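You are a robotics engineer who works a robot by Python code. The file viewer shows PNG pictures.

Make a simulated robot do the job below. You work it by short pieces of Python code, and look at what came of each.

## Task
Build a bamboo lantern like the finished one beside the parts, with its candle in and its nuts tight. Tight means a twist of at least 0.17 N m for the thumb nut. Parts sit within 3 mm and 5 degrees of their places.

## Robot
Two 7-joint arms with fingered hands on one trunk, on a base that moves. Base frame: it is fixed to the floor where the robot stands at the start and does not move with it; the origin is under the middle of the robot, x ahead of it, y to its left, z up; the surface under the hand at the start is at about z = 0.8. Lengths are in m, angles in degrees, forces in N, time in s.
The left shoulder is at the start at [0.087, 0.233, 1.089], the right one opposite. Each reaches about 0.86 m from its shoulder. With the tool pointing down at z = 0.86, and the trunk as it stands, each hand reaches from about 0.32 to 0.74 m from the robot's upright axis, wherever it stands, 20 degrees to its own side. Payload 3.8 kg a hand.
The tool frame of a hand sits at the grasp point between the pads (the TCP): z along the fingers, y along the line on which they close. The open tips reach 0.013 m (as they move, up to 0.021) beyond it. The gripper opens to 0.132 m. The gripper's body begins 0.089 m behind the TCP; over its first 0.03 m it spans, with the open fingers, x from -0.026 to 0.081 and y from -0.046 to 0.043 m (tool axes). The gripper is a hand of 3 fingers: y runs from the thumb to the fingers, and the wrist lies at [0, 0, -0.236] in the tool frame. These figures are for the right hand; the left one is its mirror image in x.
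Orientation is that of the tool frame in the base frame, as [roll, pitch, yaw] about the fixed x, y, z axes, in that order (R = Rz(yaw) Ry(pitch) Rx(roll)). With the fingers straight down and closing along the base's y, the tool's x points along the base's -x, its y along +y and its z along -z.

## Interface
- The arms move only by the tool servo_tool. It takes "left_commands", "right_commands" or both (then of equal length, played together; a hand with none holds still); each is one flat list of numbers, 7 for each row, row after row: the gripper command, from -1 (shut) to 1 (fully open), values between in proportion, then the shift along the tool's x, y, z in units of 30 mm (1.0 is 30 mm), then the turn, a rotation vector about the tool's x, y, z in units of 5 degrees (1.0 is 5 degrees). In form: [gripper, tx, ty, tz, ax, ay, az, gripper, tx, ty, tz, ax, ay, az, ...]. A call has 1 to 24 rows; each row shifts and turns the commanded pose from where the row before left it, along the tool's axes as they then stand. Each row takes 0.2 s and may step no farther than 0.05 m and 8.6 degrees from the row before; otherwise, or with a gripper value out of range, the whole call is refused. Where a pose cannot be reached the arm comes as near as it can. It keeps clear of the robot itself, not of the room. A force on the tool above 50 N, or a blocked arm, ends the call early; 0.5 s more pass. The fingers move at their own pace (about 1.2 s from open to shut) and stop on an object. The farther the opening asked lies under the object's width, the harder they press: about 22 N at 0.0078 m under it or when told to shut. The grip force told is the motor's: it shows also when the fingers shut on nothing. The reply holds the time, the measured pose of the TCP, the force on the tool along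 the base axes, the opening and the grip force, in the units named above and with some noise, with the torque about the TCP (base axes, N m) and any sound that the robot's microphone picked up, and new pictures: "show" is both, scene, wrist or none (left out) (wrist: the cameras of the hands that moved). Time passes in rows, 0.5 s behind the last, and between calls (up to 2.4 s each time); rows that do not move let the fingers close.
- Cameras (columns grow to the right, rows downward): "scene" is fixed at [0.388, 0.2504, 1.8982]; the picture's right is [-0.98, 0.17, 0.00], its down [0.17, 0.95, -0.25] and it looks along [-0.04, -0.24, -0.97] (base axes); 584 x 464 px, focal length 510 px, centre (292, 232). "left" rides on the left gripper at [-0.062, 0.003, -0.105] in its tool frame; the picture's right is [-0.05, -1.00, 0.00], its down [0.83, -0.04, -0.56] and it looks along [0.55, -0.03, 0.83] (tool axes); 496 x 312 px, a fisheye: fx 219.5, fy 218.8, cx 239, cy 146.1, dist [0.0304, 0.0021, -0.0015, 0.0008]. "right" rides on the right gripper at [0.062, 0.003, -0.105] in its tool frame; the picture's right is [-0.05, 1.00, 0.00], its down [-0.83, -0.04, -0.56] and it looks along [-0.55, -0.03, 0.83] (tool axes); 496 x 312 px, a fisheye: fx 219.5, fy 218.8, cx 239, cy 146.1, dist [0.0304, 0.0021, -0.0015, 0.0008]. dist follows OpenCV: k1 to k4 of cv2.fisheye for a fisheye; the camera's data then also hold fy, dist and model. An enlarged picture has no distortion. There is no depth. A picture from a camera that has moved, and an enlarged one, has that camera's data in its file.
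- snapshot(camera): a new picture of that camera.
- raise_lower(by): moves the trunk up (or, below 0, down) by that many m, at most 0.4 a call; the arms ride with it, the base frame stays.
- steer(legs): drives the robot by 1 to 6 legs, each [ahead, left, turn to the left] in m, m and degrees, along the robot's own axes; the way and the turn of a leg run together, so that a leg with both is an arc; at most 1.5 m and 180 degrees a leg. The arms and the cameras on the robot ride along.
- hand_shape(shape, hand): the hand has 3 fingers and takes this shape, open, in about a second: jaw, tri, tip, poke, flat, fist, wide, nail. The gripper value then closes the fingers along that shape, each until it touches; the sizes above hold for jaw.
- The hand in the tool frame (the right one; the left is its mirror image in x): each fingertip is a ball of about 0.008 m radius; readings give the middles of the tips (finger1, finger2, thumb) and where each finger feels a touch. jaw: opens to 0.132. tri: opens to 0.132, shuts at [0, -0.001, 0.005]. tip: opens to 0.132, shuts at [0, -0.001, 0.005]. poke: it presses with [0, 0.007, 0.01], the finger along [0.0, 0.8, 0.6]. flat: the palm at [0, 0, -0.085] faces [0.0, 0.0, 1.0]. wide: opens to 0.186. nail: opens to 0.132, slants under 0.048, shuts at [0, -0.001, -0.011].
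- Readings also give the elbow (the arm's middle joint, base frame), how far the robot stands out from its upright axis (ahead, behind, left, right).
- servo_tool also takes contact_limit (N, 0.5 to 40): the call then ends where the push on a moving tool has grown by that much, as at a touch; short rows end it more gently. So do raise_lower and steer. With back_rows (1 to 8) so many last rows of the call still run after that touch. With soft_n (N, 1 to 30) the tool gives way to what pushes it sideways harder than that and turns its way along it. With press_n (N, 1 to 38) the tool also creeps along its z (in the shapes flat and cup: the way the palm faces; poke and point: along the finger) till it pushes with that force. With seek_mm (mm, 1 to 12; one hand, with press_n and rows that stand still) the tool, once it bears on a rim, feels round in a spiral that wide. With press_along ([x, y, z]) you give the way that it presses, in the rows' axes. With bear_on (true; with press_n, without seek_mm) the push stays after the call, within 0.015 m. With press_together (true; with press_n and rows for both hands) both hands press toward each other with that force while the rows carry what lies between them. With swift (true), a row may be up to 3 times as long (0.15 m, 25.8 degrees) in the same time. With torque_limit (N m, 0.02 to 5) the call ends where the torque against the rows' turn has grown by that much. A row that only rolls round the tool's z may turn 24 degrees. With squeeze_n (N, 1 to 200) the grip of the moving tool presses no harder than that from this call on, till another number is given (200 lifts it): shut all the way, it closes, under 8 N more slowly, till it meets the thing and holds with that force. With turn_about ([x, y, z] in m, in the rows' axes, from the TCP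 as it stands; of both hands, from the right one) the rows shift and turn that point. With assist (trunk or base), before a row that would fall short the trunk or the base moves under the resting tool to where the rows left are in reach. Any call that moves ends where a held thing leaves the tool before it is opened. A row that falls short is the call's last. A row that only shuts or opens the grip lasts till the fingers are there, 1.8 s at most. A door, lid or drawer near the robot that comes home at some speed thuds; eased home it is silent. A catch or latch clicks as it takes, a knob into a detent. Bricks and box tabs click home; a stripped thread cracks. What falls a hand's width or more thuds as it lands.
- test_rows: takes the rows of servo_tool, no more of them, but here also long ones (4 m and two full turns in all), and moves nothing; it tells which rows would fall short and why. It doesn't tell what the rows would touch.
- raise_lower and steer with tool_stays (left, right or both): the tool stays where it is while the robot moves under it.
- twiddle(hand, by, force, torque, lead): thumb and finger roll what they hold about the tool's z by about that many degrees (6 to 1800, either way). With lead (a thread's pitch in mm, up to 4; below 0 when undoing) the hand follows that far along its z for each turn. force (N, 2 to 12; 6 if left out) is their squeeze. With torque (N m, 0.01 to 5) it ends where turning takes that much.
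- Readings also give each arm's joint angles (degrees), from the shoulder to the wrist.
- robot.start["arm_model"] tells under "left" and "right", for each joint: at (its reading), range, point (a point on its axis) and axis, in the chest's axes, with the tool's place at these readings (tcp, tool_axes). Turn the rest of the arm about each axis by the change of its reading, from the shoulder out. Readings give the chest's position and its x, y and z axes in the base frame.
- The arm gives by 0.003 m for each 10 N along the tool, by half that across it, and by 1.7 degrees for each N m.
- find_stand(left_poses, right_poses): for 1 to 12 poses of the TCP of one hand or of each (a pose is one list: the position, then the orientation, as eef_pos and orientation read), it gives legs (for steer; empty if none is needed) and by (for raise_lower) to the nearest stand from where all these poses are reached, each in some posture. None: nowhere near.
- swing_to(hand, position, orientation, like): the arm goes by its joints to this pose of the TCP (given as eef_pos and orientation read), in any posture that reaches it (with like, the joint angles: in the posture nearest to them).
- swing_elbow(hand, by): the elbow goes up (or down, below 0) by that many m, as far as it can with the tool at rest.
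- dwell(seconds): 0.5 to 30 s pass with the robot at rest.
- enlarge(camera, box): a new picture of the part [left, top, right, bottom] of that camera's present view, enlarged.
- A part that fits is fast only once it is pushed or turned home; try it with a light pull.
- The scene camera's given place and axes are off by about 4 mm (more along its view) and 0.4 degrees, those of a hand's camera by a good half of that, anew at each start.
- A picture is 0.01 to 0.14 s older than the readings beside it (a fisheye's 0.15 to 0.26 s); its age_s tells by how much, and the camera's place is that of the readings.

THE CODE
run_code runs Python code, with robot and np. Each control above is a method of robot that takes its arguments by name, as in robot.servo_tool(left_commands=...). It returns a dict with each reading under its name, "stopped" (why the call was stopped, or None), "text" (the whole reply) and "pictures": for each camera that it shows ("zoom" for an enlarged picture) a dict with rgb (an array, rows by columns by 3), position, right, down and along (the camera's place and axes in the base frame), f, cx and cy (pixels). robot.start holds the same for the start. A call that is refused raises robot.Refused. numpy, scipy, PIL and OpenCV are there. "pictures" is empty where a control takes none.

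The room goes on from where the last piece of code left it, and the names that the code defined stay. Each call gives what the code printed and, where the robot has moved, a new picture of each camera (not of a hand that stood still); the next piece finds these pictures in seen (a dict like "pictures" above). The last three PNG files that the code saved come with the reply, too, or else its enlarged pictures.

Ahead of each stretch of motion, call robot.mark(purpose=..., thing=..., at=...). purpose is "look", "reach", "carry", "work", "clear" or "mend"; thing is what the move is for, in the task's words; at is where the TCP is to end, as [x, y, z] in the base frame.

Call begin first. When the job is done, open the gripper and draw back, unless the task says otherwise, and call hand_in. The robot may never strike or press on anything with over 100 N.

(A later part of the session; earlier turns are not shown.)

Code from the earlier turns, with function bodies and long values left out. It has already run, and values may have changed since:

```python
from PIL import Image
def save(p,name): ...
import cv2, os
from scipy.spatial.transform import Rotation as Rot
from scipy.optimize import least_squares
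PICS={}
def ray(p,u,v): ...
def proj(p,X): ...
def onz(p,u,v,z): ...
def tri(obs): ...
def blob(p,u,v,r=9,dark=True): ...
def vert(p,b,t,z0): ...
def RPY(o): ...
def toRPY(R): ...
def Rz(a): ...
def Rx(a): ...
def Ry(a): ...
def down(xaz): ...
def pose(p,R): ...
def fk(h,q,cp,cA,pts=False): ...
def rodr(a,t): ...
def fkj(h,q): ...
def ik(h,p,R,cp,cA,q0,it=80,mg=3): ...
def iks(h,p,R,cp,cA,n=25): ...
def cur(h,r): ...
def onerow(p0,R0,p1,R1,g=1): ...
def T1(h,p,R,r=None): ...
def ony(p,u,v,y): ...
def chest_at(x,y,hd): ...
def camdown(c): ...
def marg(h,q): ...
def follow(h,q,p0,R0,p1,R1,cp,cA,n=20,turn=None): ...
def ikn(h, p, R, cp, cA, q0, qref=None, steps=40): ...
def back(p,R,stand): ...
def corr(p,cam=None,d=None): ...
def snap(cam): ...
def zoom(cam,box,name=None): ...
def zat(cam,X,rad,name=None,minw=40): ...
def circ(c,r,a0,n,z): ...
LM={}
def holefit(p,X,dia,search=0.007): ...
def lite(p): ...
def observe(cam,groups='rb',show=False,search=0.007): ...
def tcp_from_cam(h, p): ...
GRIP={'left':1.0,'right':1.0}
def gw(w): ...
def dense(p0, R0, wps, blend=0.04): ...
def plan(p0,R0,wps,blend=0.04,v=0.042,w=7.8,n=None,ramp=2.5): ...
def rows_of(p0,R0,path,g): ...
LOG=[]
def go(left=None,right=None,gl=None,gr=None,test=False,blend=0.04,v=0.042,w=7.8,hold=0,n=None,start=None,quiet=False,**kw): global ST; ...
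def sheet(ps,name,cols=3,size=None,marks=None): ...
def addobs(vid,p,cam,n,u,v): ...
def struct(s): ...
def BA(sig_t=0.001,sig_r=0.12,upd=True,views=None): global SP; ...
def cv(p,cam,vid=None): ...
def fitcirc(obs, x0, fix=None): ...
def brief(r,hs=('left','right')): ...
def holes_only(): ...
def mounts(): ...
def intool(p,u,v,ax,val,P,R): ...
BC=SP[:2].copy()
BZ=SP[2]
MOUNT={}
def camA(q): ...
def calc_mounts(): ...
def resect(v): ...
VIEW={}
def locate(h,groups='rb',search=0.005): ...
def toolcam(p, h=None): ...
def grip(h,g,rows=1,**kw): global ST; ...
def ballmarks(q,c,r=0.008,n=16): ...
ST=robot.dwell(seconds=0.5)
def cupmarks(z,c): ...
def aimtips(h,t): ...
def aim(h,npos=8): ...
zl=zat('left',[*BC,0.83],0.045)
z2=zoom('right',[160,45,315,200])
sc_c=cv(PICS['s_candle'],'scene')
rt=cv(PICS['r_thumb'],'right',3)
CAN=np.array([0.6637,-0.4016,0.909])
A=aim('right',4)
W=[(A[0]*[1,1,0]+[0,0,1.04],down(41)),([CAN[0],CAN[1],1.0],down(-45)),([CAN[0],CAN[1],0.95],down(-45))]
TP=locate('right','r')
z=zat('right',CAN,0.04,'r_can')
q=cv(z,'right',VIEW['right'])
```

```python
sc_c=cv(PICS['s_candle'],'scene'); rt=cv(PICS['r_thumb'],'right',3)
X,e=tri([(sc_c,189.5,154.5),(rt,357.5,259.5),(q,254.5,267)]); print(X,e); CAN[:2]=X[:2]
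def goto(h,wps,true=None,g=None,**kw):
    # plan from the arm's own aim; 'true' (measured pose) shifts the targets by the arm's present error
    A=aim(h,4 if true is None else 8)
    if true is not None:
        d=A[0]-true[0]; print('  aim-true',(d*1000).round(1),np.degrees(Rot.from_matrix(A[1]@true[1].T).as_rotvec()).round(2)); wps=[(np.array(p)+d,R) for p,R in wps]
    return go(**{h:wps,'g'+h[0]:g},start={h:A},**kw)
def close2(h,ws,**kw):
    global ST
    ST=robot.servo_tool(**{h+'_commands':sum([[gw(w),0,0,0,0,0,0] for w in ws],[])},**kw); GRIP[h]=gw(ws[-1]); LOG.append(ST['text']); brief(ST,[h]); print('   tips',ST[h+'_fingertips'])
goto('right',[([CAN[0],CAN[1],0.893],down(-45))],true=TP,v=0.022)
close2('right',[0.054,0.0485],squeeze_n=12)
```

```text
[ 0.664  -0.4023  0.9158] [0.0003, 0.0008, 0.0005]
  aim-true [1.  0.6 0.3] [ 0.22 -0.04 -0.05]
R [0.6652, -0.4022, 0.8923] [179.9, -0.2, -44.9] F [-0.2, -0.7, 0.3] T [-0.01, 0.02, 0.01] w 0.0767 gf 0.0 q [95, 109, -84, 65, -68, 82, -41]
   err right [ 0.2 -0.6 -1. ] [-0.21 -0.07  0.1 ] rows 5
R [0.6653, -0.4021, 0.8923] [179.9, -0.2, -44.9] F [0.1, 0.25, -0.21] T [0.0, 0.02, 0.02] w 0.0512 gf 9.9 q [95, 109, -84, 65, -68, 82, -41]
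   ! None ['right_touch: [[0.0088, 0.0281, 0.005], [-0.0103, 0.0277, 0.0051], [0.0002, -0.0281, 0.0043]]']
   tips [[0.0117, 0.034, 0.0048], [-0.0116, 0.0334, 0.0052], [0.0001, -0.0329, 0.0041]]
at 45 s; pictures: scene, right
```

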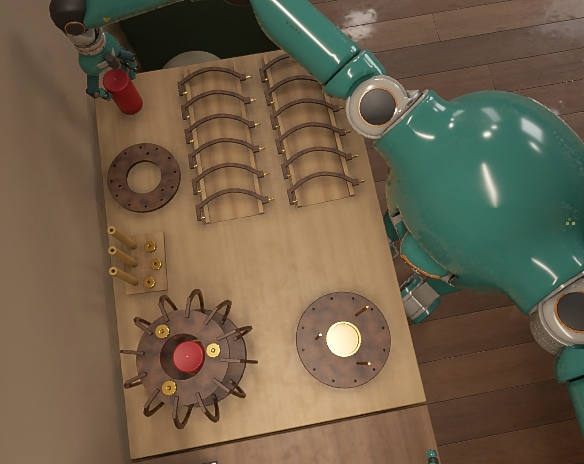

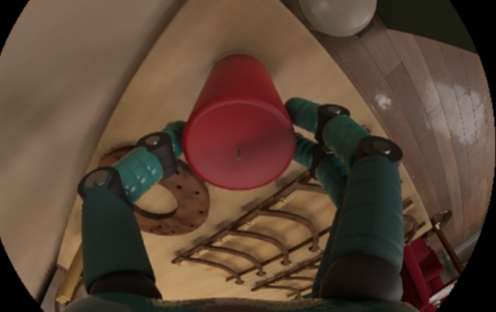

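```python
A=aim('right',4)
via=BC+0.17*np.array([np.cos(np.radians(-70.6)),np.sin(np.radians(-70.6))])
W=[(A[0]+[0,0,0.05],down(-45)),([via[0],via[1],1.025],down(30)),([BC[0],BC[1],1.025],down(41)),([BC[0],BC[1],0.95],down(41))]
if go(right=W,test=True,blend=[0.03,0.06,0.012],start={'right':A}):
    robot.mark(purpose='carry',thing='candle',at=[BC[0],BC[1],0.912])
    go(right=W[:3],blend=[0.03,0.06],start={'right':A},v=0.038)
    P,R=cur('right',ST)
    if np.linalg.norm(P[:2]-BC)<0.003 and 'touch' in ST['text']: go(right=W[3:],start={'right':W[2]},v=0.022)
```

```text
23 rows: ['every row is in reach']
R [0.2839, 0.2243, 1.0253] [-179.9, 0.0, 40.9] F [0.5, 0.1, -1.8] T [0.01, 0.02, 0.02] w 0.0507 gf 6.1 q [137, 39, -70, 105, -65, 95, -4]
   ! None ['right_touch: [[0.0092, 0.0284, 0.0051], [-0.0102, 0.0278, 0.005], [0.0004, -0.0265, 0.0038]]']
   err right [ 0.7 -0.6  0.3] [ 0.08  0.07 -0.1 ] rows 23
R [0.2839, 0.2254, 0.9482] [-179.8, 0.0, 40.9] F [0.5, -0.1, -3.0] T [0.01, -0.04, -0.02] w 0.0507 gf 6.2 q [130, 38, -74, 111, -73, 88, -1]
   ! None ['right_touch: [[0.0083, 0.0287, 0.0047], [-0.01, 0.028, 0.0056], [0.0001, -0.0269, 0.0043]]']
   err right [ 0.7  0.5 -1.8] [ 0.15  0.13 -0.1 ] rows 6
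at 52 s; pictures: scene, right
```

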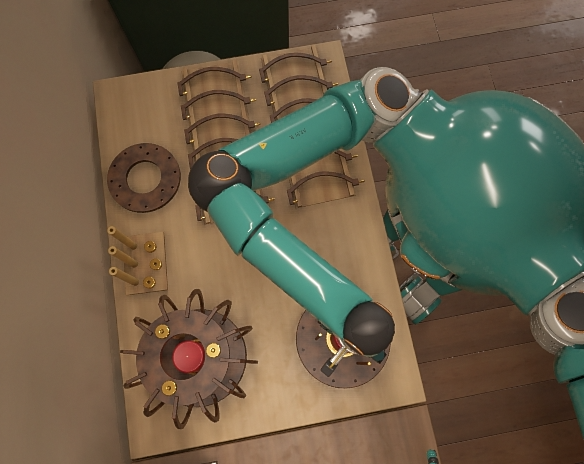

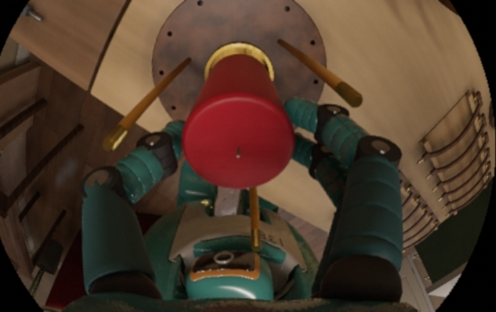

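```python
TP=locate('right','b'); P,R=TP
z2=zoom('right',[165,30,315,200]); zl=zat('left',[*BC,0.87],0.07)
cb=P+R@np.array([0,0,0.0915]); ct=P+R@np.array([0,0,-0.0145]); print(cb,ct,(cb[:2]-BC)*1000)
M=np.vstack([circ(cb,0.029,0,24,cb[2]),circ(ct,0.029,0,24,ct[2]),circ(BC,0.035,0,24,BZ+0.014)])
sheet([z2,zl],'a',marks=[proj(cv(z2,'right',VIEW['right']),M),proj(cv(zl,'left',8),M)])
```

```text
view 18 right 8 [ 1.62 -0.69]
  resect rms 0.16 [-1.2   0.9  -0.71 -0.09 -0.12  0.08]
  tool [0.2833 0.226  0.9504] [-179.85    0.08   40.91] minus reading [-0.6  0.6  2.2] [-0.09  0.03  0.01]
[0.2831 0.2261 0.8589] [0.2834 0.226  0.9649] [-0.1801  1.2057]
at 52 s; pictures: a.png
```

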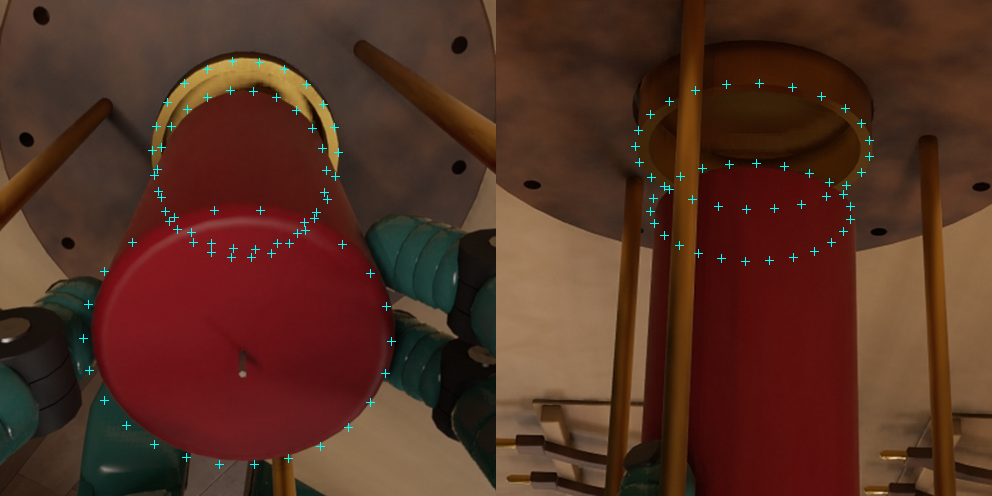

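```python
A=aim('right',4)
go(right=[(A[0]+[-0.0003,-0.001,-0.012],A[1]),(A[0]+[-0.0003,-0.001,-0.044],A[1])],start={'right':A},v=0.005,blend=0.003,contact_limit=4)
```

```text
R [0.2828, 0.2231, 0.9146] [-179.8, 0.0, 40.9] F [-0.3, -0.6, -1.0] T [0.03, 0.03, 0.01] w 0.0508 gf 5.9 q [128, 37, -78, 113, -76, 85, 0]
   ! stopped in row 11 (right hand): the force on the tool changed by as much as was asked; the commanded pose now lies on the row's line, as far along as the tool got ['right_touch: [[0.0091, 0.0285, 0.0051], [-0.0097, 0.0281, 0.0045], [-0.0004, -0.0269, 0.0036]]', "stopped in row 11 (right hand): the force on the tool changed by as much as was asked; the commanded pose now lies on the row's line, as far along as the tool got"]
   err right [-0.  -0.7  8. ] [ 0.14  0.11 -0.12] rows 11
at 54 s; pictures: scene, right
```

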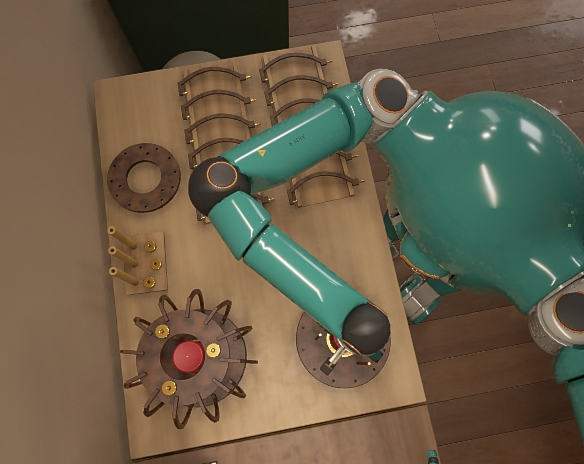

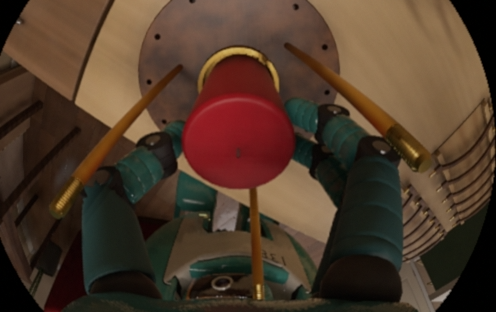

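```python
robot.mark(purpose='clear',thing='candle',at=[BC[0],BC[1],1.02])
grip('right',gw(0.067))
zl=zat('left',[*BC,0.87],0.07); z2=zoom('right',[165,30,315,200])
M=np.vstack([circ(BC,0.029,0,24,0.929),circ(BC,0.035,0,24,BZ+0.014)])
TP=locate('right','b')
sheet([z2,zl],'a',marks=[proj(cv(z2,'right',VIEW['right']),M),proj(cv(zl,'left',8),M)])
a=cv(PICS['s_rack'],'scene'); b=cv(PICS['r_rack'],'right',6)
SL=[];NUT=[]
for u,w in [((126.5,71),(97,372.5)),((131.5,188.5),(202.5,401.5)),((136.5,307.5),(300.5,429))]:
    X,e=tri([(a,*u),(b,*w)]); SL.append(X); print('sleeve',X,e)
for u,w in [((348,164),(244.5,94)),((381,267),(330,110.5)),((343,372.5),(389,160))]:
    X,e=tri([(a,*u),(b,*w)]); NUT.append(X); print('nut',X,e)
print('board',tri([(a,428,80),(b,208,11)]),tri([(a,449,414),(b,455,108)]))
```

```text
R [0.2828, 0.2231, 0.9146] [-179.8, 0.0, 40.8] F [-0.11, -0.16, -0.04] T [-0.05, 0.02, 0.03] w 0.066 gf 0.0 q [128, 37, -78, 113, -76, 85, 0]
   tips [[0.0124, 0.041, 0.0038], [-0.0125, 0.0413, 0.0051], [-0.0007, -0.0423, 0.0044]]
view 19 right 7 [ 1.2  -0.19]
  resect rms 0.14 [-0.79  0.25  0.46 -0.1  -0.07  0.08]
  tool [0.2826 0.2252 0.9135] [-179.87    0.03   40.91] minus reading [-0.2  2.1 -1.1] [-0.07 -0.02  0.11]
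sleeve [ 0.6928 -0.0549  0.949 ] [0.0, 0.0]
sleeve [ 0.6952 -0.0148  0.9488] [0.0, 0.0]
sleeve [0.6975 0.0251 0.9488] [0.0001, 0.0001]
nut [ 0.6556 -0.0451  0.8199] [0.0001, 0.0001]
nut [ 0.6483 -0.0042  0.8196] [0.0004, 0.0004]
nut [0.6664 0.0328 0.8205] [0.0002, 0.0002]
board (array([ 0.6242, -0.0743,  0.809 ]), [0.0007, 0.0007]) (array([0.6326, 0.0533, 0.8062]), [0.0007, 0.0007])
at 55 s; pictures: scene, right, a.png
```

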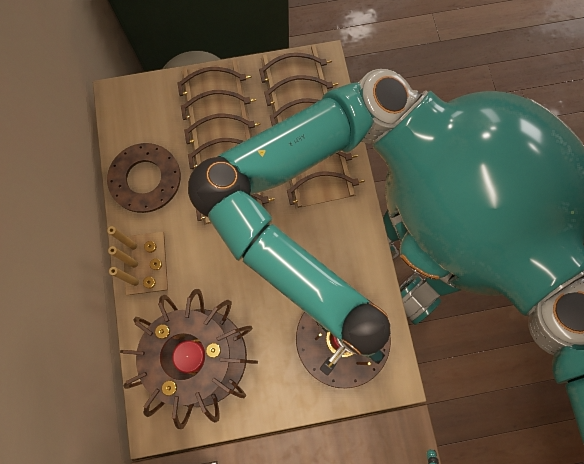

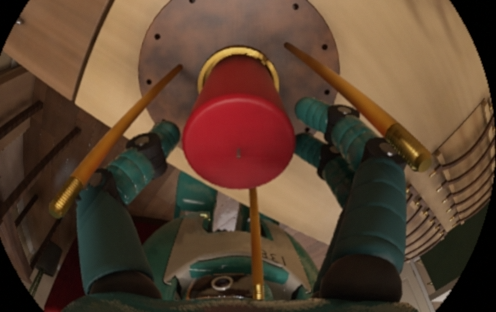

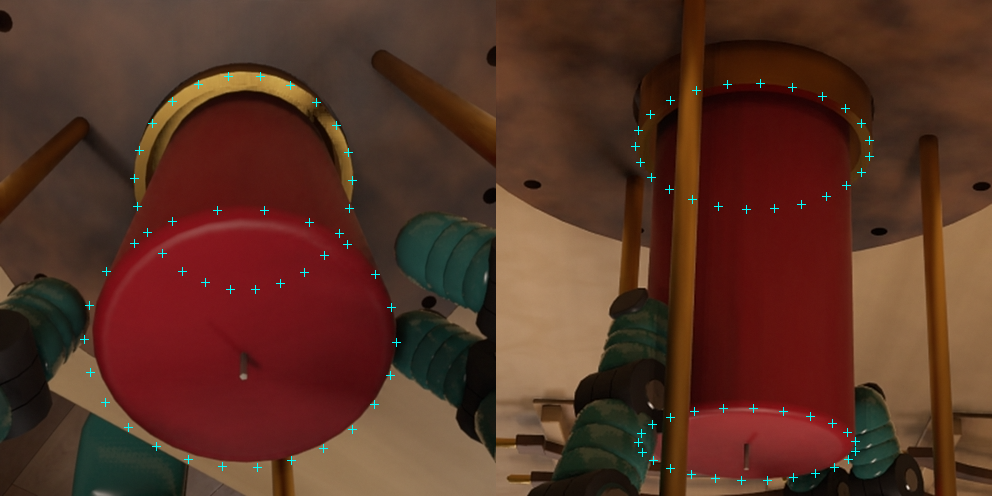

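```python
A=aim('right',4)
def sleeve_tcp(i,z): return [SL[i][0]+0.003,SL[i][1],z]
W=[(A[0]*[1,1,0]+[0,0,1.035],down(41)),([0.56,-0.02,1.03],down(-60)),(sleeve_tcp(0,1.02),down(-90)),(sleeve_tcp(0,0.975),down(-90))]
if go(right=W,test=True,blend=[0.025,0.08,0.03],start={'right':A}):
    robot.mark(purpose='reach',thing='bamboo sleeve',at=sleeve_tcp(0,0.941))
    go(right=W,blend=[0.025,0.08,0.03],start={'right':A},v=0.046,w=8.4,gr=lambda u: gw(0.067) if u<1.2 else gw(0.028))
```

```text
23 rows: ['every row is in reach']
R [0.6958, -0.0559, 0.9764] [179.9, 0.0, -90.1] F [-1.3, -0.7, -0.1] T [-0.03, 0.0, -0.05] w 0.0278 gf 0.1 q [126, 78, -90, 67, -74, 96, 44]
   err right [-0.  -1.   1.4] [ 0.   0.1 -0.1] rows 22
at 60 s; pictures: scene, right
```

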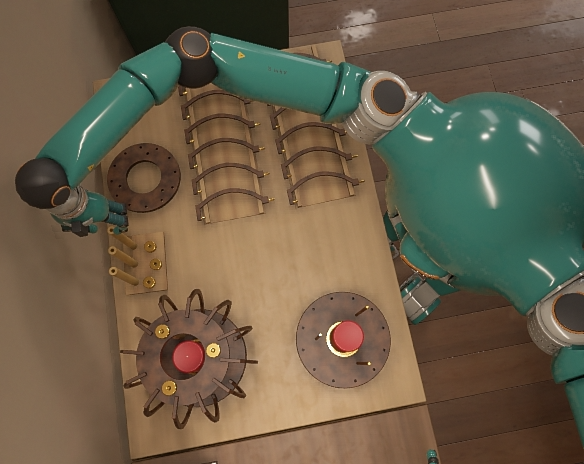

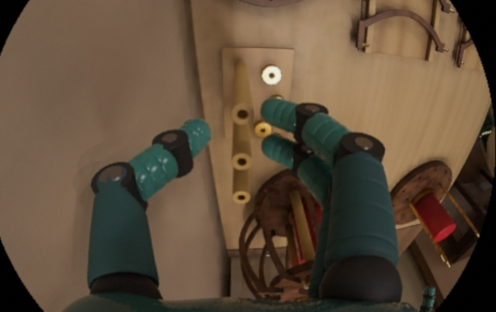

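```python
TP=locate('right','r')
z=zat('right',SL[0],0.03,'r_sl'); q=cv(z,'right',VIEW['right'])
sheet([z],'a',marks=[np.vstack([proj(q,circ(SL[0],0.008,0,12,SL[0][2])),proj(q,SL[0]),proj(q,circ(SL[0],0.008,0,12,0.808))])])
print(ST['right_fingertips'])
```

```text
view 20 right 3 [ 0.23 -1.47]
  resect rms 0.12 [-0.04  1.71 -0.28 -0.05 -0.04  0.1 ]
  tool [ 0.6968 -0.0568  0.9771] [179.77   0.01 -90.09] minus reading [ 1.  -0.9  0.7] [0.01 0.13 0.01]
[[0.0121, 0.0207, 0.0047], [-0.0124, 0.0219, 0.0046], [-0.0008, -0.0233, 0.0029]]
at 60 s; pictures: r_sl.png, a.png
```

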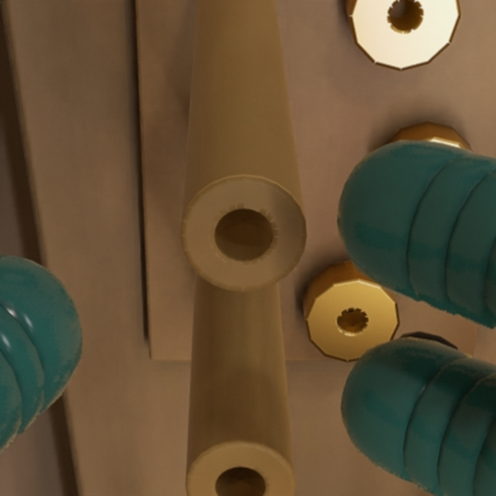

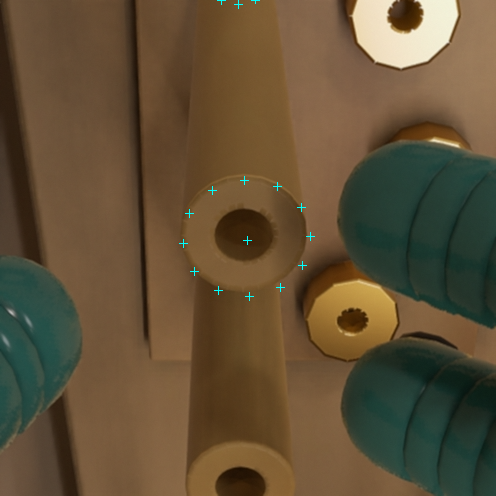

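```python
def atpose(p,PR,h=None):
    h=h or p['cam']; P,R=PR; q=dict(p); q['position']=P+R@MOUNT[h][0]; A=R@MOUNT[h][1]; q['right'],q['down'],q['along']=A[:,0],A[:,1],A[:,2]; return q
A=aim('right',8); print(A[0],toRPY(A[1]))
dz=TP[0][2]*0.5+cur('right',ST)[0][2]*0.5-A[0][2]
X=onz(atpose(z,A),245,234,0.9485-dz); print(X,dz)
go(right=[([X[0]+0.003,X[1],0.941],down(-90))],start={'right':A},v=0.016)
close2('right',[0.010,0.004],squeeze_n=10)
```

```text
[ 0.6962 -0.0547  0.975 ] [180.   0. -90.]
[ 0.6926 -0.0537  0.9467] 0.001751876872942315
R [0.6953, -0.0538, 0.9416] [-180.0, 0.0, -90.1] F [0.3, 0.5, -0.2] T [0.02, 0.03, 0.01] w 0.0278 gf 0.0 q [122, 78, -90, 70, -74, 92, 46]
   err right [-0.3 -0.1  0.6] [-0.  -0.  -0.1] rows 5
R [0.6954, -0.0537, 0.9416] [179.9, 0.1, -90.1] F [-0.1, 0.05, 0.12] T [0.0, 0.01, 0.05] w 0.0104 gf 9.6 q [122, 78, -90, 70, -74, 92, 46]
   ! None ['right_touch: [[0.0066, 0.0078, 0.0052], [-0.0066, 0.0085, 0.0043], [0.0014, -0.0029, 0.0026]]']
   tips [[0.0115, 0.0121, 0.0048], [-0.0114, 0.013, 0.0032], [0.0003, -0.0096, 0.0026]]
at 63 s; pictures: scene, right
```

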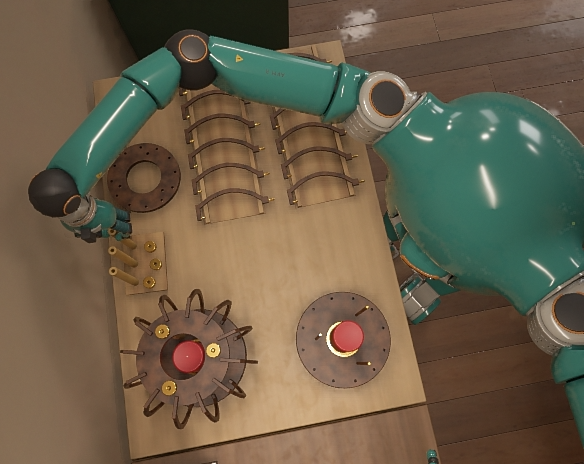

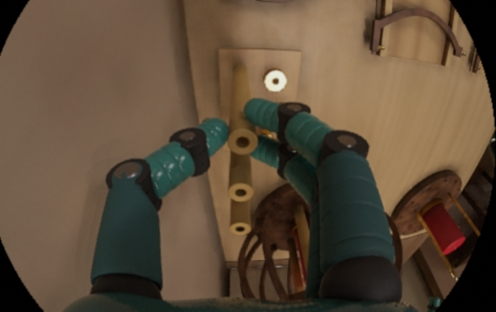

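```python
robot.mark(purpose='carry',thing='bamboo sleeve',at=[float(LM['t1'][0]),float(LM['t1'][1]),0.955])
A=aim('right',4)
go(right=[(A[0]+[0,0,0.06],A[1])],start={'right':A},v=0.018)
z=zoom('right',[205,40,280,165],'a'); zs=zoom('scene',[100,200,180,280],'b')
```

```text
R [0.6952, -0.0543, 1.0024] [179.9, 0.1, -90.1] F [0.7, 0.0, -0.2] T [0.0, -0.01, 0.01] w 0.0101 gf 10.0 q [128, 77, -88, 65, -74, 100, 44]
   ! None ['right_touch: [[0.007, 0.0069, 0.0043], [-0.0078, 0.0079, 0.0049], [-0.0008, -0.0031, 0.0029]]']
   err right [-0.1  0.1  0.9] [ 0.12  0.06 -0.1 ] rows 6
at 65 s; pictures: scene, right, a.png, b.png
```

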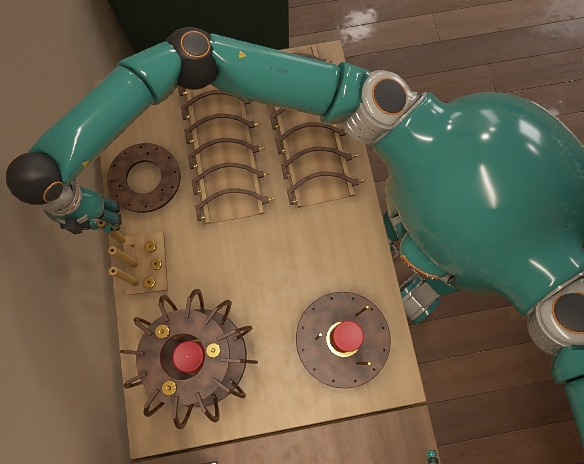

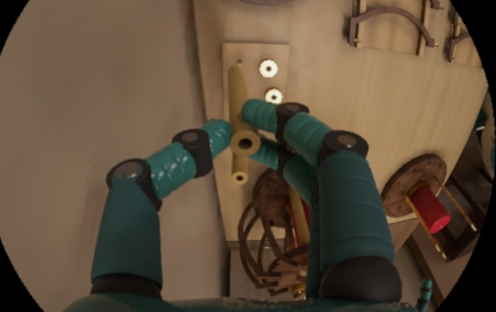

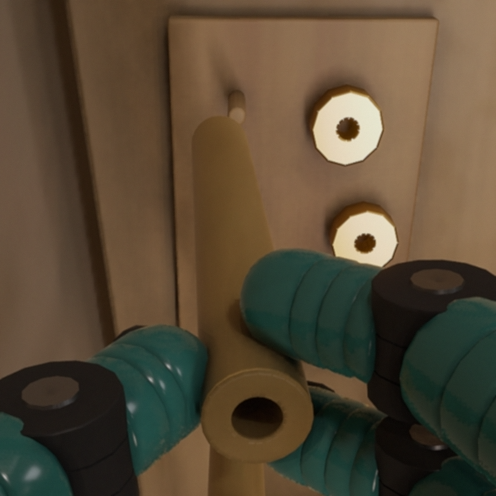

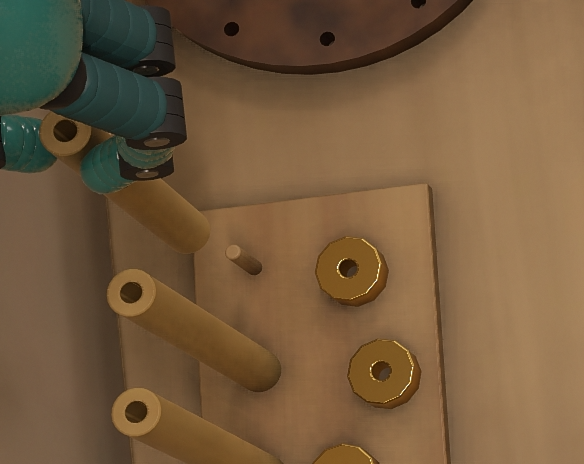

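```python
TP=locate('right','r'); q=cv(z,'right',VIEW['right']); a=cv(zs,'scene'); P,R=TP
top,e1=tri([(q,258.5,416.5),(a,65.5,131.5)]); bot,e2=tri([(q,218.5,141),(a,187.5,230.5)])
print(top,e1,bot,e2,np.linalg.norm(top-bot)); print(R.T@(top-P),R.T@(bot-P))
```

```text
view 21 right 3 [ 0.1  -1.27]
  resect rms 0.05 [ 0.22  0.13  1.28 -0.06 -0.02  0.04]
  tool [ 0.6957 -0.0544  1.0002] [179.83   0.14 -90.05] minus reading [ 0.5 -0.1 -2.2] [0.04 0.07 0.05]
[ 0.6911 -0.0536  1.0084] [0.0003, 0.0003] [ 0.6987 -0.0564  0.8683] [0.0001, 0.0001] 0.14033363739372595
[-0.0008  0.0046 -0.0082] [ 0.0023 -0.0034  0.1319]
at 65 s; pictures: 592_zoom.png, 594_zoom.png
```

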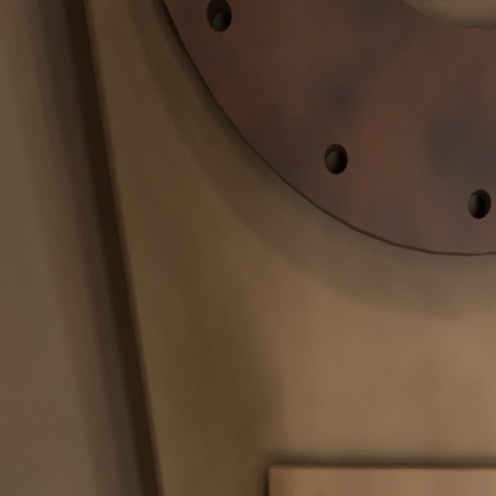

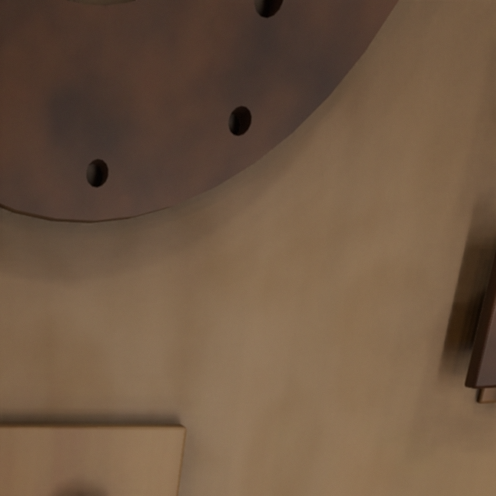

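```python
def align(a,b):
    a=np.array(a,float)/np.linalg.norm(a); b=np.array(b,float)/np.linalg.norm(b); v=np.cross(a,b); s=np.linalg.norm(v)
    return np.eye(3) if s<1e-9 else Rot.from_rotvec(v/s*np.arctan2(s,a@b)).as_matrix()
ST_,SB_=R.T@(top-P),R.T@(bot-P)
def sleevepose(rod,zb,c=0):
    Rt=down(c)@align(SB_-ST_,[0,0,1]); return np.array([rod[0],rod[1],zb])-Rt@SB_,Rt
A=aim('right',4); G=sleevepose(LM['t1'],LM['t1'][2]+0.012); print(G[0],toRPY(G[1]))
W=[([0.50,-0.02,1.09],down(-50)),([0.36,0.14,1.15],down(-15)),(G[0]+[0,0,0.012],G[1]),G]
if go(right=W,test=True,blend=[0.1,0.1,0.01],start={'right':A}):
    go(right=W,blend=[0.1,0.1,0.01],start={'right':A},v=0.04)
```

```text
[0.2652 0.282  1.1325] [176.728    1.2622  -0.0361]
17 rows: ['every row is in reach']
R [0.2658, 0.2814, 1.1326] [176.7, 1.3, -0.1] F [0.2, 0.1, -0.6] T [0.02, 0.01, 0.05] w 0.0098 gf 9.8 q [151, 27, -71, 74, -55, 107, 25]
   ! None ['right_touch: [[0.0071, 0.006, 0.0046], [-0.0077, 0.0077, 0.0041], [0.0002, -0.0034, 0.0027]]']
   err right [ 0.6 -0.6  0.1] [-0.03  0.04 -0.06] rows 18
at 69 s; pictures: scene, right
```

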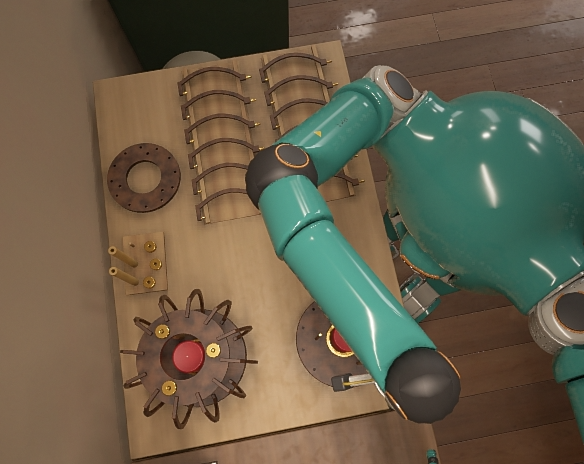

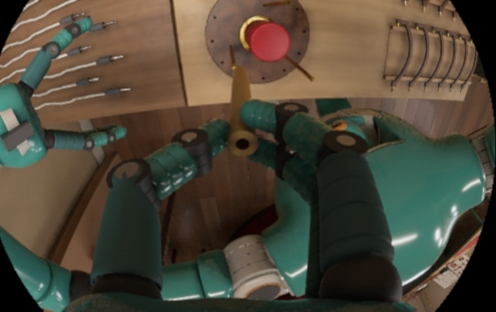

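```python
TP=locate('right','b'); P,R=TP
t1=LM['t1']; ptop=P+R@ST_; pbot=P+R@SB_
zl1=zat('left',(pbot+t1)/2,0.018,minw=30); zl2=zat('left',ptop-[0,0,0.015],0.03,minw=30); zr=zoom('right',[205,40,280,165])
def smarks(q,pb,pt,rod): return proj(q,np.vstack([circ(pb,0.008,0,12,pb[2]),circ(pt,0.008,0,12,pt[2]),rod]))
sheet([zl1,zl2,zr],'a',marks=[smarks(cv(zl1,'left',8),pbot,ptop,t1),smarks(cv(zl2,'left',8),pbot,ptop,t1),smarks(cv(zr,'right',VIEW['right']),pbot,ptop,t1)])
```

```text
view 22 right 10 [2.29 0.34]
  resect rms 0.17 [-0.71  2.36 -1.98 -0.14  0.05  0.15]
  tool [0.2659 0.2821 1.1342] [176.57   1.45  -0.07] minus reading [0.1 0.7 1.6] [-0.13  0.15  0.03]
at 69 s; pictures: a.png
```

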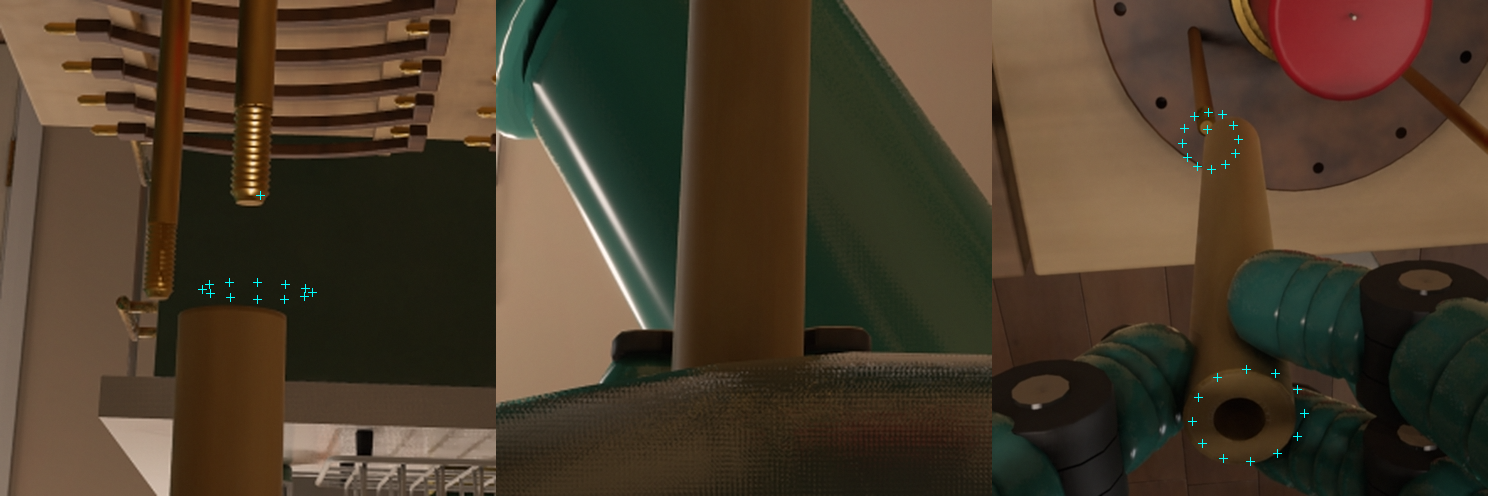

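```python
zr0=zoom('right',[205,40,280,165])
ST=robot.dwell(seconds=1.0); brief(ST); print(ST['right_fingertips'])
TL=locate('left','b')
TP=locate('right','b'); P,R=TP
zl1=zat('left',t1+[0,0,0.008],0.018,minw=30); zr=zoom('right',[205,40,280,165]); zl2=zat('left',t1+[0,0,0.05],0.065)
sheet([zl1,zl2,zr],'a',marks=[proj(cv(zl1,'left',VIEW['left']),t1),None,proj(cv(zr,'right',VIEW['right']),t1)])
d=np.abs(cv2.GaussianBlur(zr['rgb'].astype(np.float32),(0,0),1)-cv2.GaussianBlur(zr0['rgb'].astype(np.float32),(0,0),1)); Image.fromarray(np.clip(d*6,0,255).astype(np.uint8)).save('b.png')
```

```text
L [0.2706, 0.4496, 0.9879] [179.9, -30.0, -90.0] F [-0.02, 0.15, -0.11] T [-0.01, 0.01, -0.01] w 0.132 gf 0.1 q [112, 89, -71, 98, -47, 92, 10]
R [0.2658, 0.2814, 1.1327] [176.9, 1.5, -0.1] F [-0.24, 0.22, -0.16] T [0.02, 0.02, 0.01] w 0.0098 gf 9.7 q [151, 27, -71, 74, -55, 107, 25]
   ! None ['right_touch: [[0.0066, 0.0065, 0.0035], [-0.0083, 0.0067, 0.0037], [0.0004, -0.0038, 0.0029]]']
[[0.0124, 0.0101, 0.004], [-0.0122, 0.0114, 0.0034], [0.0004, -0.0108, 0.003]]
view 23 left 10 [-0.19 -0.75]
  resect rms 0.04 [ 0.27 -0.65  0.4  -0.03  0.   -0.02]
  tool [0.2714 0.4507 0.9886] [179.79 -30.02 -89.94] minus reading [0.8 1.1 0.7] [-0.02  0.1   0.  ]
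view 24 right 10 [ 2.45 -1.55]
  resect rms 0.15 [-1.31  0.71  1.21 -0.17 -0.04  0.06]
  tool [0.2657 0.2828 1.1322] [176.78   1.45  -0.14] minus reading [-0.1  1.4 -0.5] [-0.12 -0.05 -0.04]
at 70 s; pictures: scene, a.png, b.png
```

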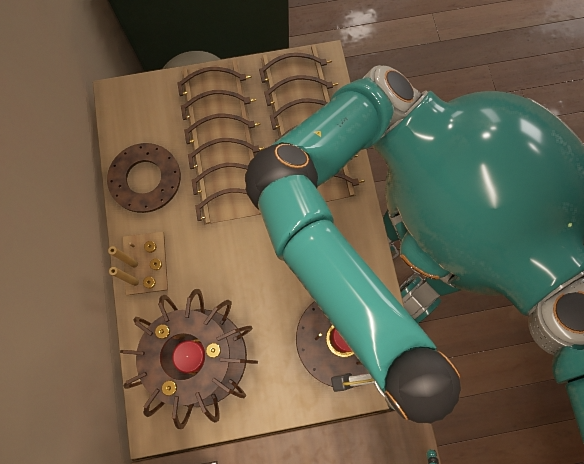

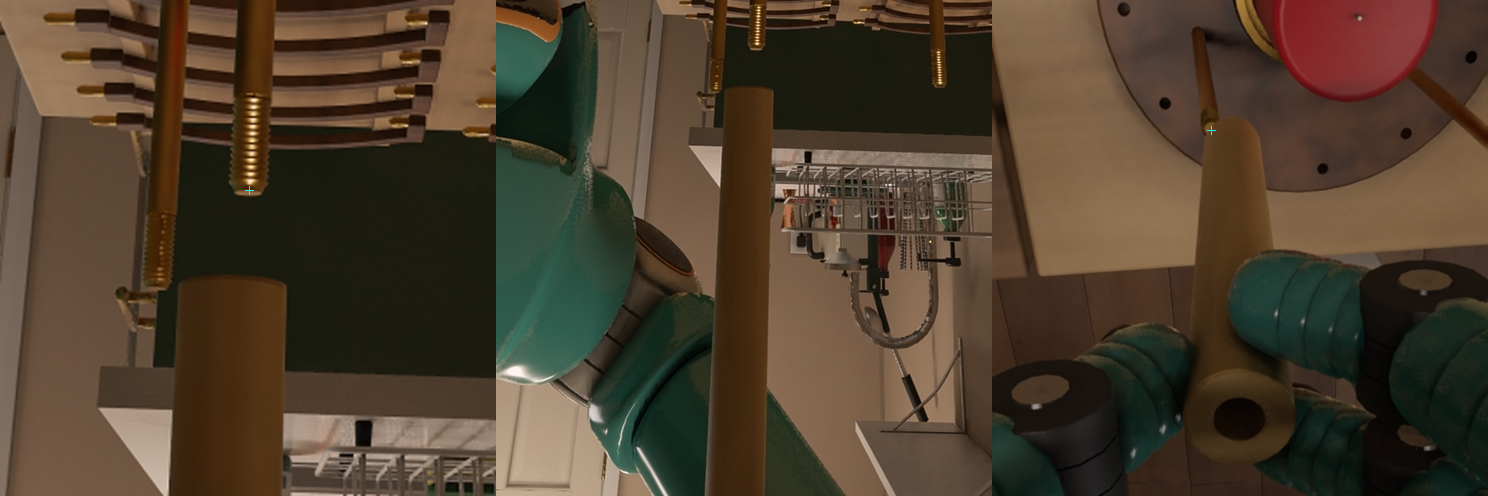

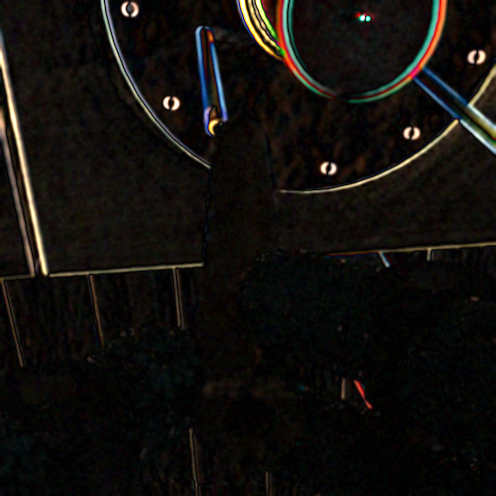

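```python
ql=cv(zl1,'left',VIEW['left']); qr=cv(zr,'right',VIEW['right'])
bot,e=tri([(ql,232.5,287),(qr,240.3,143)]); o,d=ray(qr,247.5,418.5)
ss=np.linspace(0.08,0.15,7001); X=o+d*ss[:,None]; top=X[np.argmin(np.abs(np.linalg.norm(X-bot,axis=1)-0.14))]
ST_,SB_=R.T@(top-P),R.T@(bot-P); print(bot,e,top,ST_,SB_,(bot-t1)*1000)
def goto(h,wps,true=None,g=None,**kw):
    A=aim(h,4 if true is None else 8)
    if true is not None:
        d=A[0]-true[0]; dR=A[1]@true[1].T; print('  aim-true',(d*1000).round(1),np.degrees(Rot.from_matrix(dR).as_rotvec()).round(2)); wps=[(np.array(p)+d,dR@R) for p,R in wps]
    return go(**{h:wps,'g'+h[0]:g},start={h:A},**kw)
G=sleevepose(t1,t1[2]+0.004); print(G[0],toRPY(G[1]))
goto('right',[G],true=TP,v=0.005,w=1.5,hold=2)
```

```text
[0.2634 0.2726 1.0016] [0.0007, 0.0007] [0.2655 0.28   1.1413] [-0.0004  0.0033 -0.009 ] [0.001  0.0029 0.131 ] [-1.2117 -5.3041 12.8897]
[0.2649 0.2811 1.1237] [179.8421   0.5693  -0.0008]
  aim-true [-0.7 -0.7 -0.3] [-0.02 -0.23  0.1 ]
R [0.2643, 0.2818, 1.1242] [179.8, 0.4, -0.1] F [-0.13, 0.01, -0.11] T [0.04, -0.02, -0.01] w 0.0092 gf 9.8 q [151, 29, -71, 79, -57, 103, 28]
   ! None ['right_touch: [[0.0068, 0.0069, 0.0031], [-0.008, 0.0071, 0.0038], [0.0003, -0.0039, 0.003]]']
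   err right [0.1 1.4 0.8] [-0.02  0.06 -0.2 ] rows 7
at 71 s; pictures: scene, right
```

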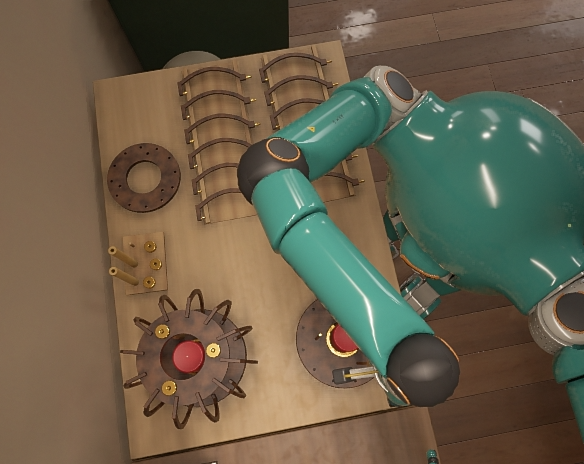

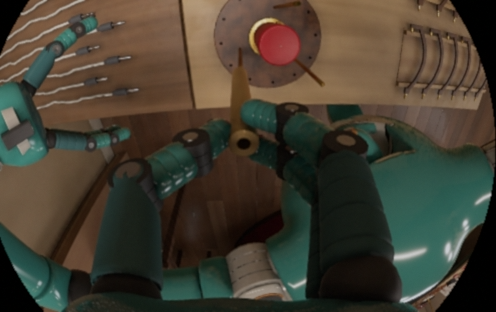

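```python
def look_sleeve(rod):
    global TL,TP,P,R,ql,qr,zl1,zr
    TL=locate('left','b'); TP=locate('right','b'); P,R=TP
    pb=P+R@SB_; pt=P+R@ST_
    zl1=zat('left',rod+[0,0,0.006],0.016,minw=28); zr=zoom('right',[205,40,280,165])
    ql=cv(zl1,'left',VIEW['left']); qr=cv(zr,'right',VIEW['right'])
    sheet([zl1,zr],'a',marks=[smarks(ql,pb,pt,rod),smarks(qr,pb,pt,rod)])
    print('predicted bottom - rod',(pb-rod)*1000,'top',(pt-rod)*1000,'uv',proj(ql,[pb,rod]).round(1).tolist(),proj(qr,[pb,pt]).round(1).tolist())
look_sleeve(t1)
```

```text
view 25 left 10 [-0.21 -0.83]
  resect rms 0.04 [ 0.31 -0.71  0.29 -0.03 -0.   -0.01]
  tool [0.2714 0.4508 0.9886] [179.79 -30.02 -89.95] minus reading [0.8 1.3 0.7] [-0.02  0.09 -0.01]
view 26 right 11 [ 2.48 -1.81]
  resect rms 0.14 [-1.5   0.97  0.41 -0.2  -0.05  0.04]
  tool [0.2644 0.2816 1.1234] [179.71   0.4   -0.05] minus reading [ 0.1 -0.2 -0.8] [-0.09  0.    0.05]
predicted bottom - rod [-0.1808  0.186   3.7377] top [ -0.5864   0.5117 143.7356] uv [[247.0, 234.7], [249.3, 209.4]] [[240.5, 145.6], [247.5, 418.5]]
at 71 s; pictures: a.png
```

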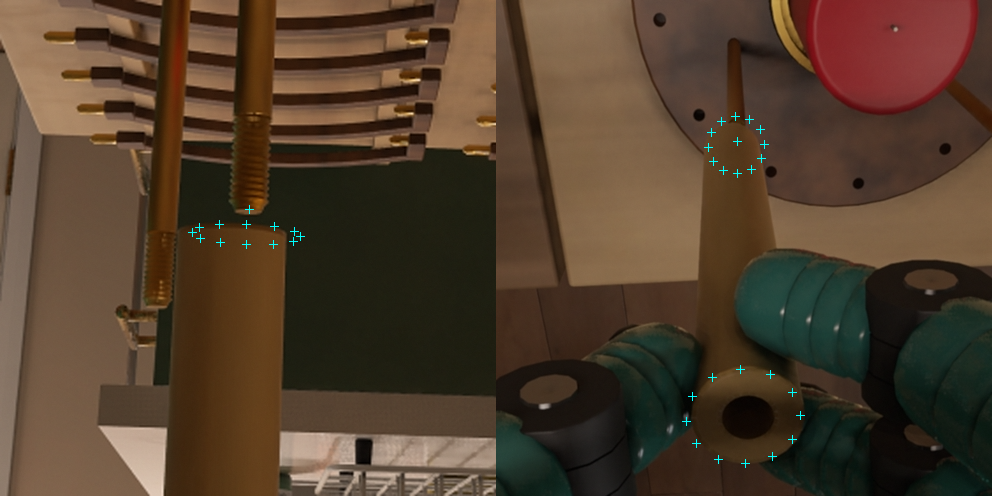

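```python
from scipy.ndimage import map_coordinates, gaussian_filter
def edge_u(p,v,u0,hw=8,rows=3):
    g=gaussian_filter(p['rgb'].astype(float),(1.0,1.0,0)); v=int(v); u0=int(round(u0))
    s=g[v-rows:v+rows+1,u0-hw-1:u0+hw+2].mean(0); d=np.linalg.norm(s[2:]-s[:-2],axis=1); i=int(np.argmax(d[1:-1]))+1
    off=0.5*(d[i-1]-d[i+1])/(d[i-1]-2*d[i]+d[i+1]); return u0-hw+i+off+0.5
for v in (245,280,320): l,r_=edge_u(zl1,v,176),edge_u(zl1,v,286); print('L',v,l,r_,(l+r_)/2)
for v in (160,190): l,r_=edge_u(zl1,v,231),edge_u(zl1,v,269); print('Lrod',v,l,r_,(l+r_)/2)
for v in (145,160,180,220): l,r_=edge_u(zr,v,210-(v-145)*0.07),edge_u(zr,v,266+(v-145)*0.12); print('R',v,l,r_,(l+r_)/2)
for v in (70,110): l,r_=edge_u(zr,v,231,5),edge_u(zr,v,247,5); print('Rrod',v,l,r_,(l+r_)/2)
print(proj(qr,[t1,t1-[0,0,0.05],t1-[0,0,0.12]]))
Image.fromarray(zr['rgb'][60:220,160:320]).resize((640,640),Image.BICUBIC).save('b.png')
```

```text
L 245 174.1569332565262 286.12336328478574 230.14014827065597
L 280 171.93442263597382 285.0630384507065 228.49873054334014
L 320 172.24915167389207 283.72951420643034 227.9893329401612
Lrod 160 234.95682935413316 269.96726038045534 252.46204486729425
Lrod 190 230.0502958821549 268.48654346353715 249.26841967284602
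R 145 202.6864016405855 263.76758759275936 233.2269946166724
R 160 207.74175624670087 266.30677394909713 237.024265097899
R 180 206.74170620256925 269.76047589509096 238.25109104883012
R 220 204.91537687765663 275.73801110587846 240.32669399176754
Rrod 70 231.28448048499163 245.77368212463597 238.52908130481381
Rrod 110 231.2773931255195 248.6537850636394 239.96558909457946
[[241.0181 141.411 ]
 [239.5881 102.041 ]
 [238.1859  63.4362]]
at 71 s; pictures: b.png
```

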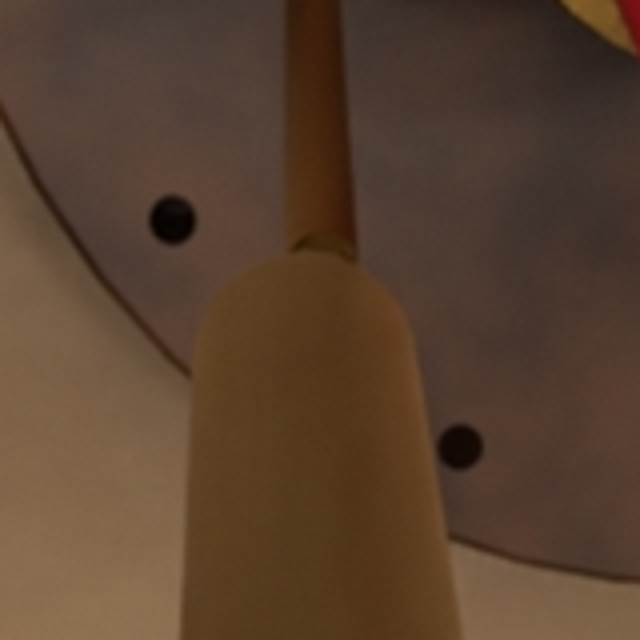

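```python
def fit_sleeve(uL,vL,uR,topuv):
    global ST_,SB_
    s=least_squares(lambda X: np.r_[proj(ql,X)[0]-[uL,vL],proj(qr,X)[0,0]-uR],P+R@SB_,x_scale=0.001); bot=s.x
    o,d=ray(qr,*topuv); ss=np.linspace(0.08,0.15,7001); X=o+d*ss[:,None]; top=X[np.argmin(np.abs(np.linalg.norm(X-bot,axis=1)-0.14))]
    ST_,SB_=R.T@(top-P),R.T@(bot-P); print('bot',bot,'top',top,ST_,SB_,proj(qr,bot)); return bot,top
bot,top=fit_sleeve(231,236,236.3,(252,417.5)); print((bot-t1)*1000)
G=sleevepose(t1,t1[2]+0.003); print(G[0],toRPY(G[1]))
goto('right',[G],true=TP,v=0.005,w=1.0,hold=2)
```

```text
bot [0.2621 0.2794 0.9929] top [0.2645 0.2777 1.1329] [ 0.      0.0039 -0.0095] [-0.0014  0.0016  0.1305] [[236.3   154.686]]
[-2.5147  1.5138  4.2468]
[0.2647 0.2816 1.1222] [179.0361  -0.5728   0.0048]
  aim-true [-0.  -1.2 -0.1] [ 0.09 -0.08  0.17]
R [0.2644, 0.2793, 1.1195] [179.0, -0.5, 0.0] F [0.06, 0.13, 0.07] T [-0.01, 0.03, 0.02] w 0.0092 gf 9.7 q [151, 28, -71, 79, -57, 103, 28]
   ! None ['right_touch: [[0.0068, 0.0076, 0.0047], [-0.0086, 0.0069, 0.0038], [-0.0002, -0.0039, 0.0024]]']
   err right [-0.2 -1.1 -2.5] [-0.12  0.15 -0.17] rows 5
at 72 s; pictures: scene
```

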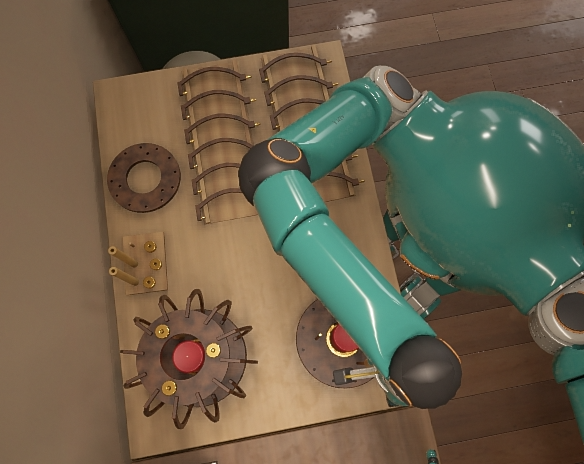

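```python
look_sleeve(t1)
```

```text
view 27 left 10 [-0.07 -0.77]
  resect rms 0.06 [ 0.24 -0.59  0.31 -0.02 -0.01 -0.03]
  tool [0.2714 0.4507 0.9887] [179.77 -30.   -89.95] minus reading [0.7 1.2 0.8] [-0.    0.11 -0.01]
view 28 right 11 [ 1.89 -1.41]
  resect rms 0.16 [-1.8   0.38 -0.08 -0.22  0.05  0.04]
  tool [0.2661 0.2809 1.121 ] [179.06  -0.43  -0.02] minus reading [1.7 1.6 1.5] [ 0.06  0.07 -0.02]
predicted bottom - rod [ 1.1581 -0.7252  1.8919] top [  1.511   -0.7789 141.8945] uv [[256.6, 223.3], [249.4, 209.2]] [[236.3, 154.7], [252.0, 417.5]]
at 72 s; pictures: a.png
```

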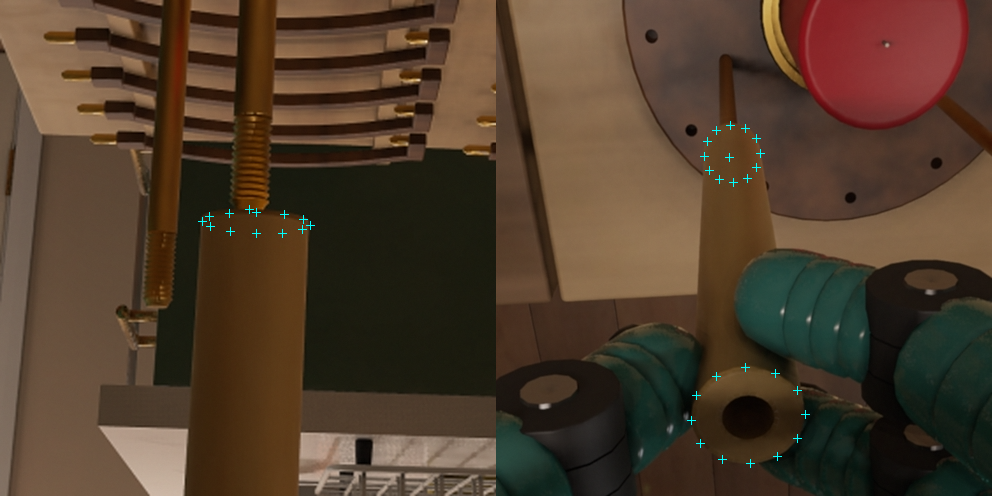

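```python
A=aim('right',4); c0=A[0]+[-0.0007,0.0005,0]
go(right=[(c0+[0,0,-0.0005],A[1]),(c0+[0,0,-0.022],A[1])],start={'right':A},v=0.005,blend=0.001,contact_limit=3)
if not ST['stopped']:
    zl1=zat('left',t1,0.02,'a',minw=30)
```

```text
R [0.2644, 0.2801, 1.1066] [179.0, -0.5, 0.0] F [0.0, -0.4, 1.1] T [-0.01, -0.04, 0.01] w 0.0092 gf 9.2 q [150, 28, -72, 81, -58, 102, 29]
   ! stopped in row 7 (right hand): the force on the tool changed by as much as was asked; the commanded pose now lies on the row's line, as far along as the tool got ['right_touch: [[0.0069, 0.0071, 0.0034], [-0.0078, 0.0068, 0.0039], [0.0, -0.0042, 0.0033]]', "stopped in row 7 (right hand): the force on the tool changed by as much as was asked; the commanded pose now lies on the row's line, as far along as the tool got"]
   err right [ 0.6 -0.9  6.6] [-0.1   0.18 -0.16] rows 7
at 74 s; pictures: scene, right
```

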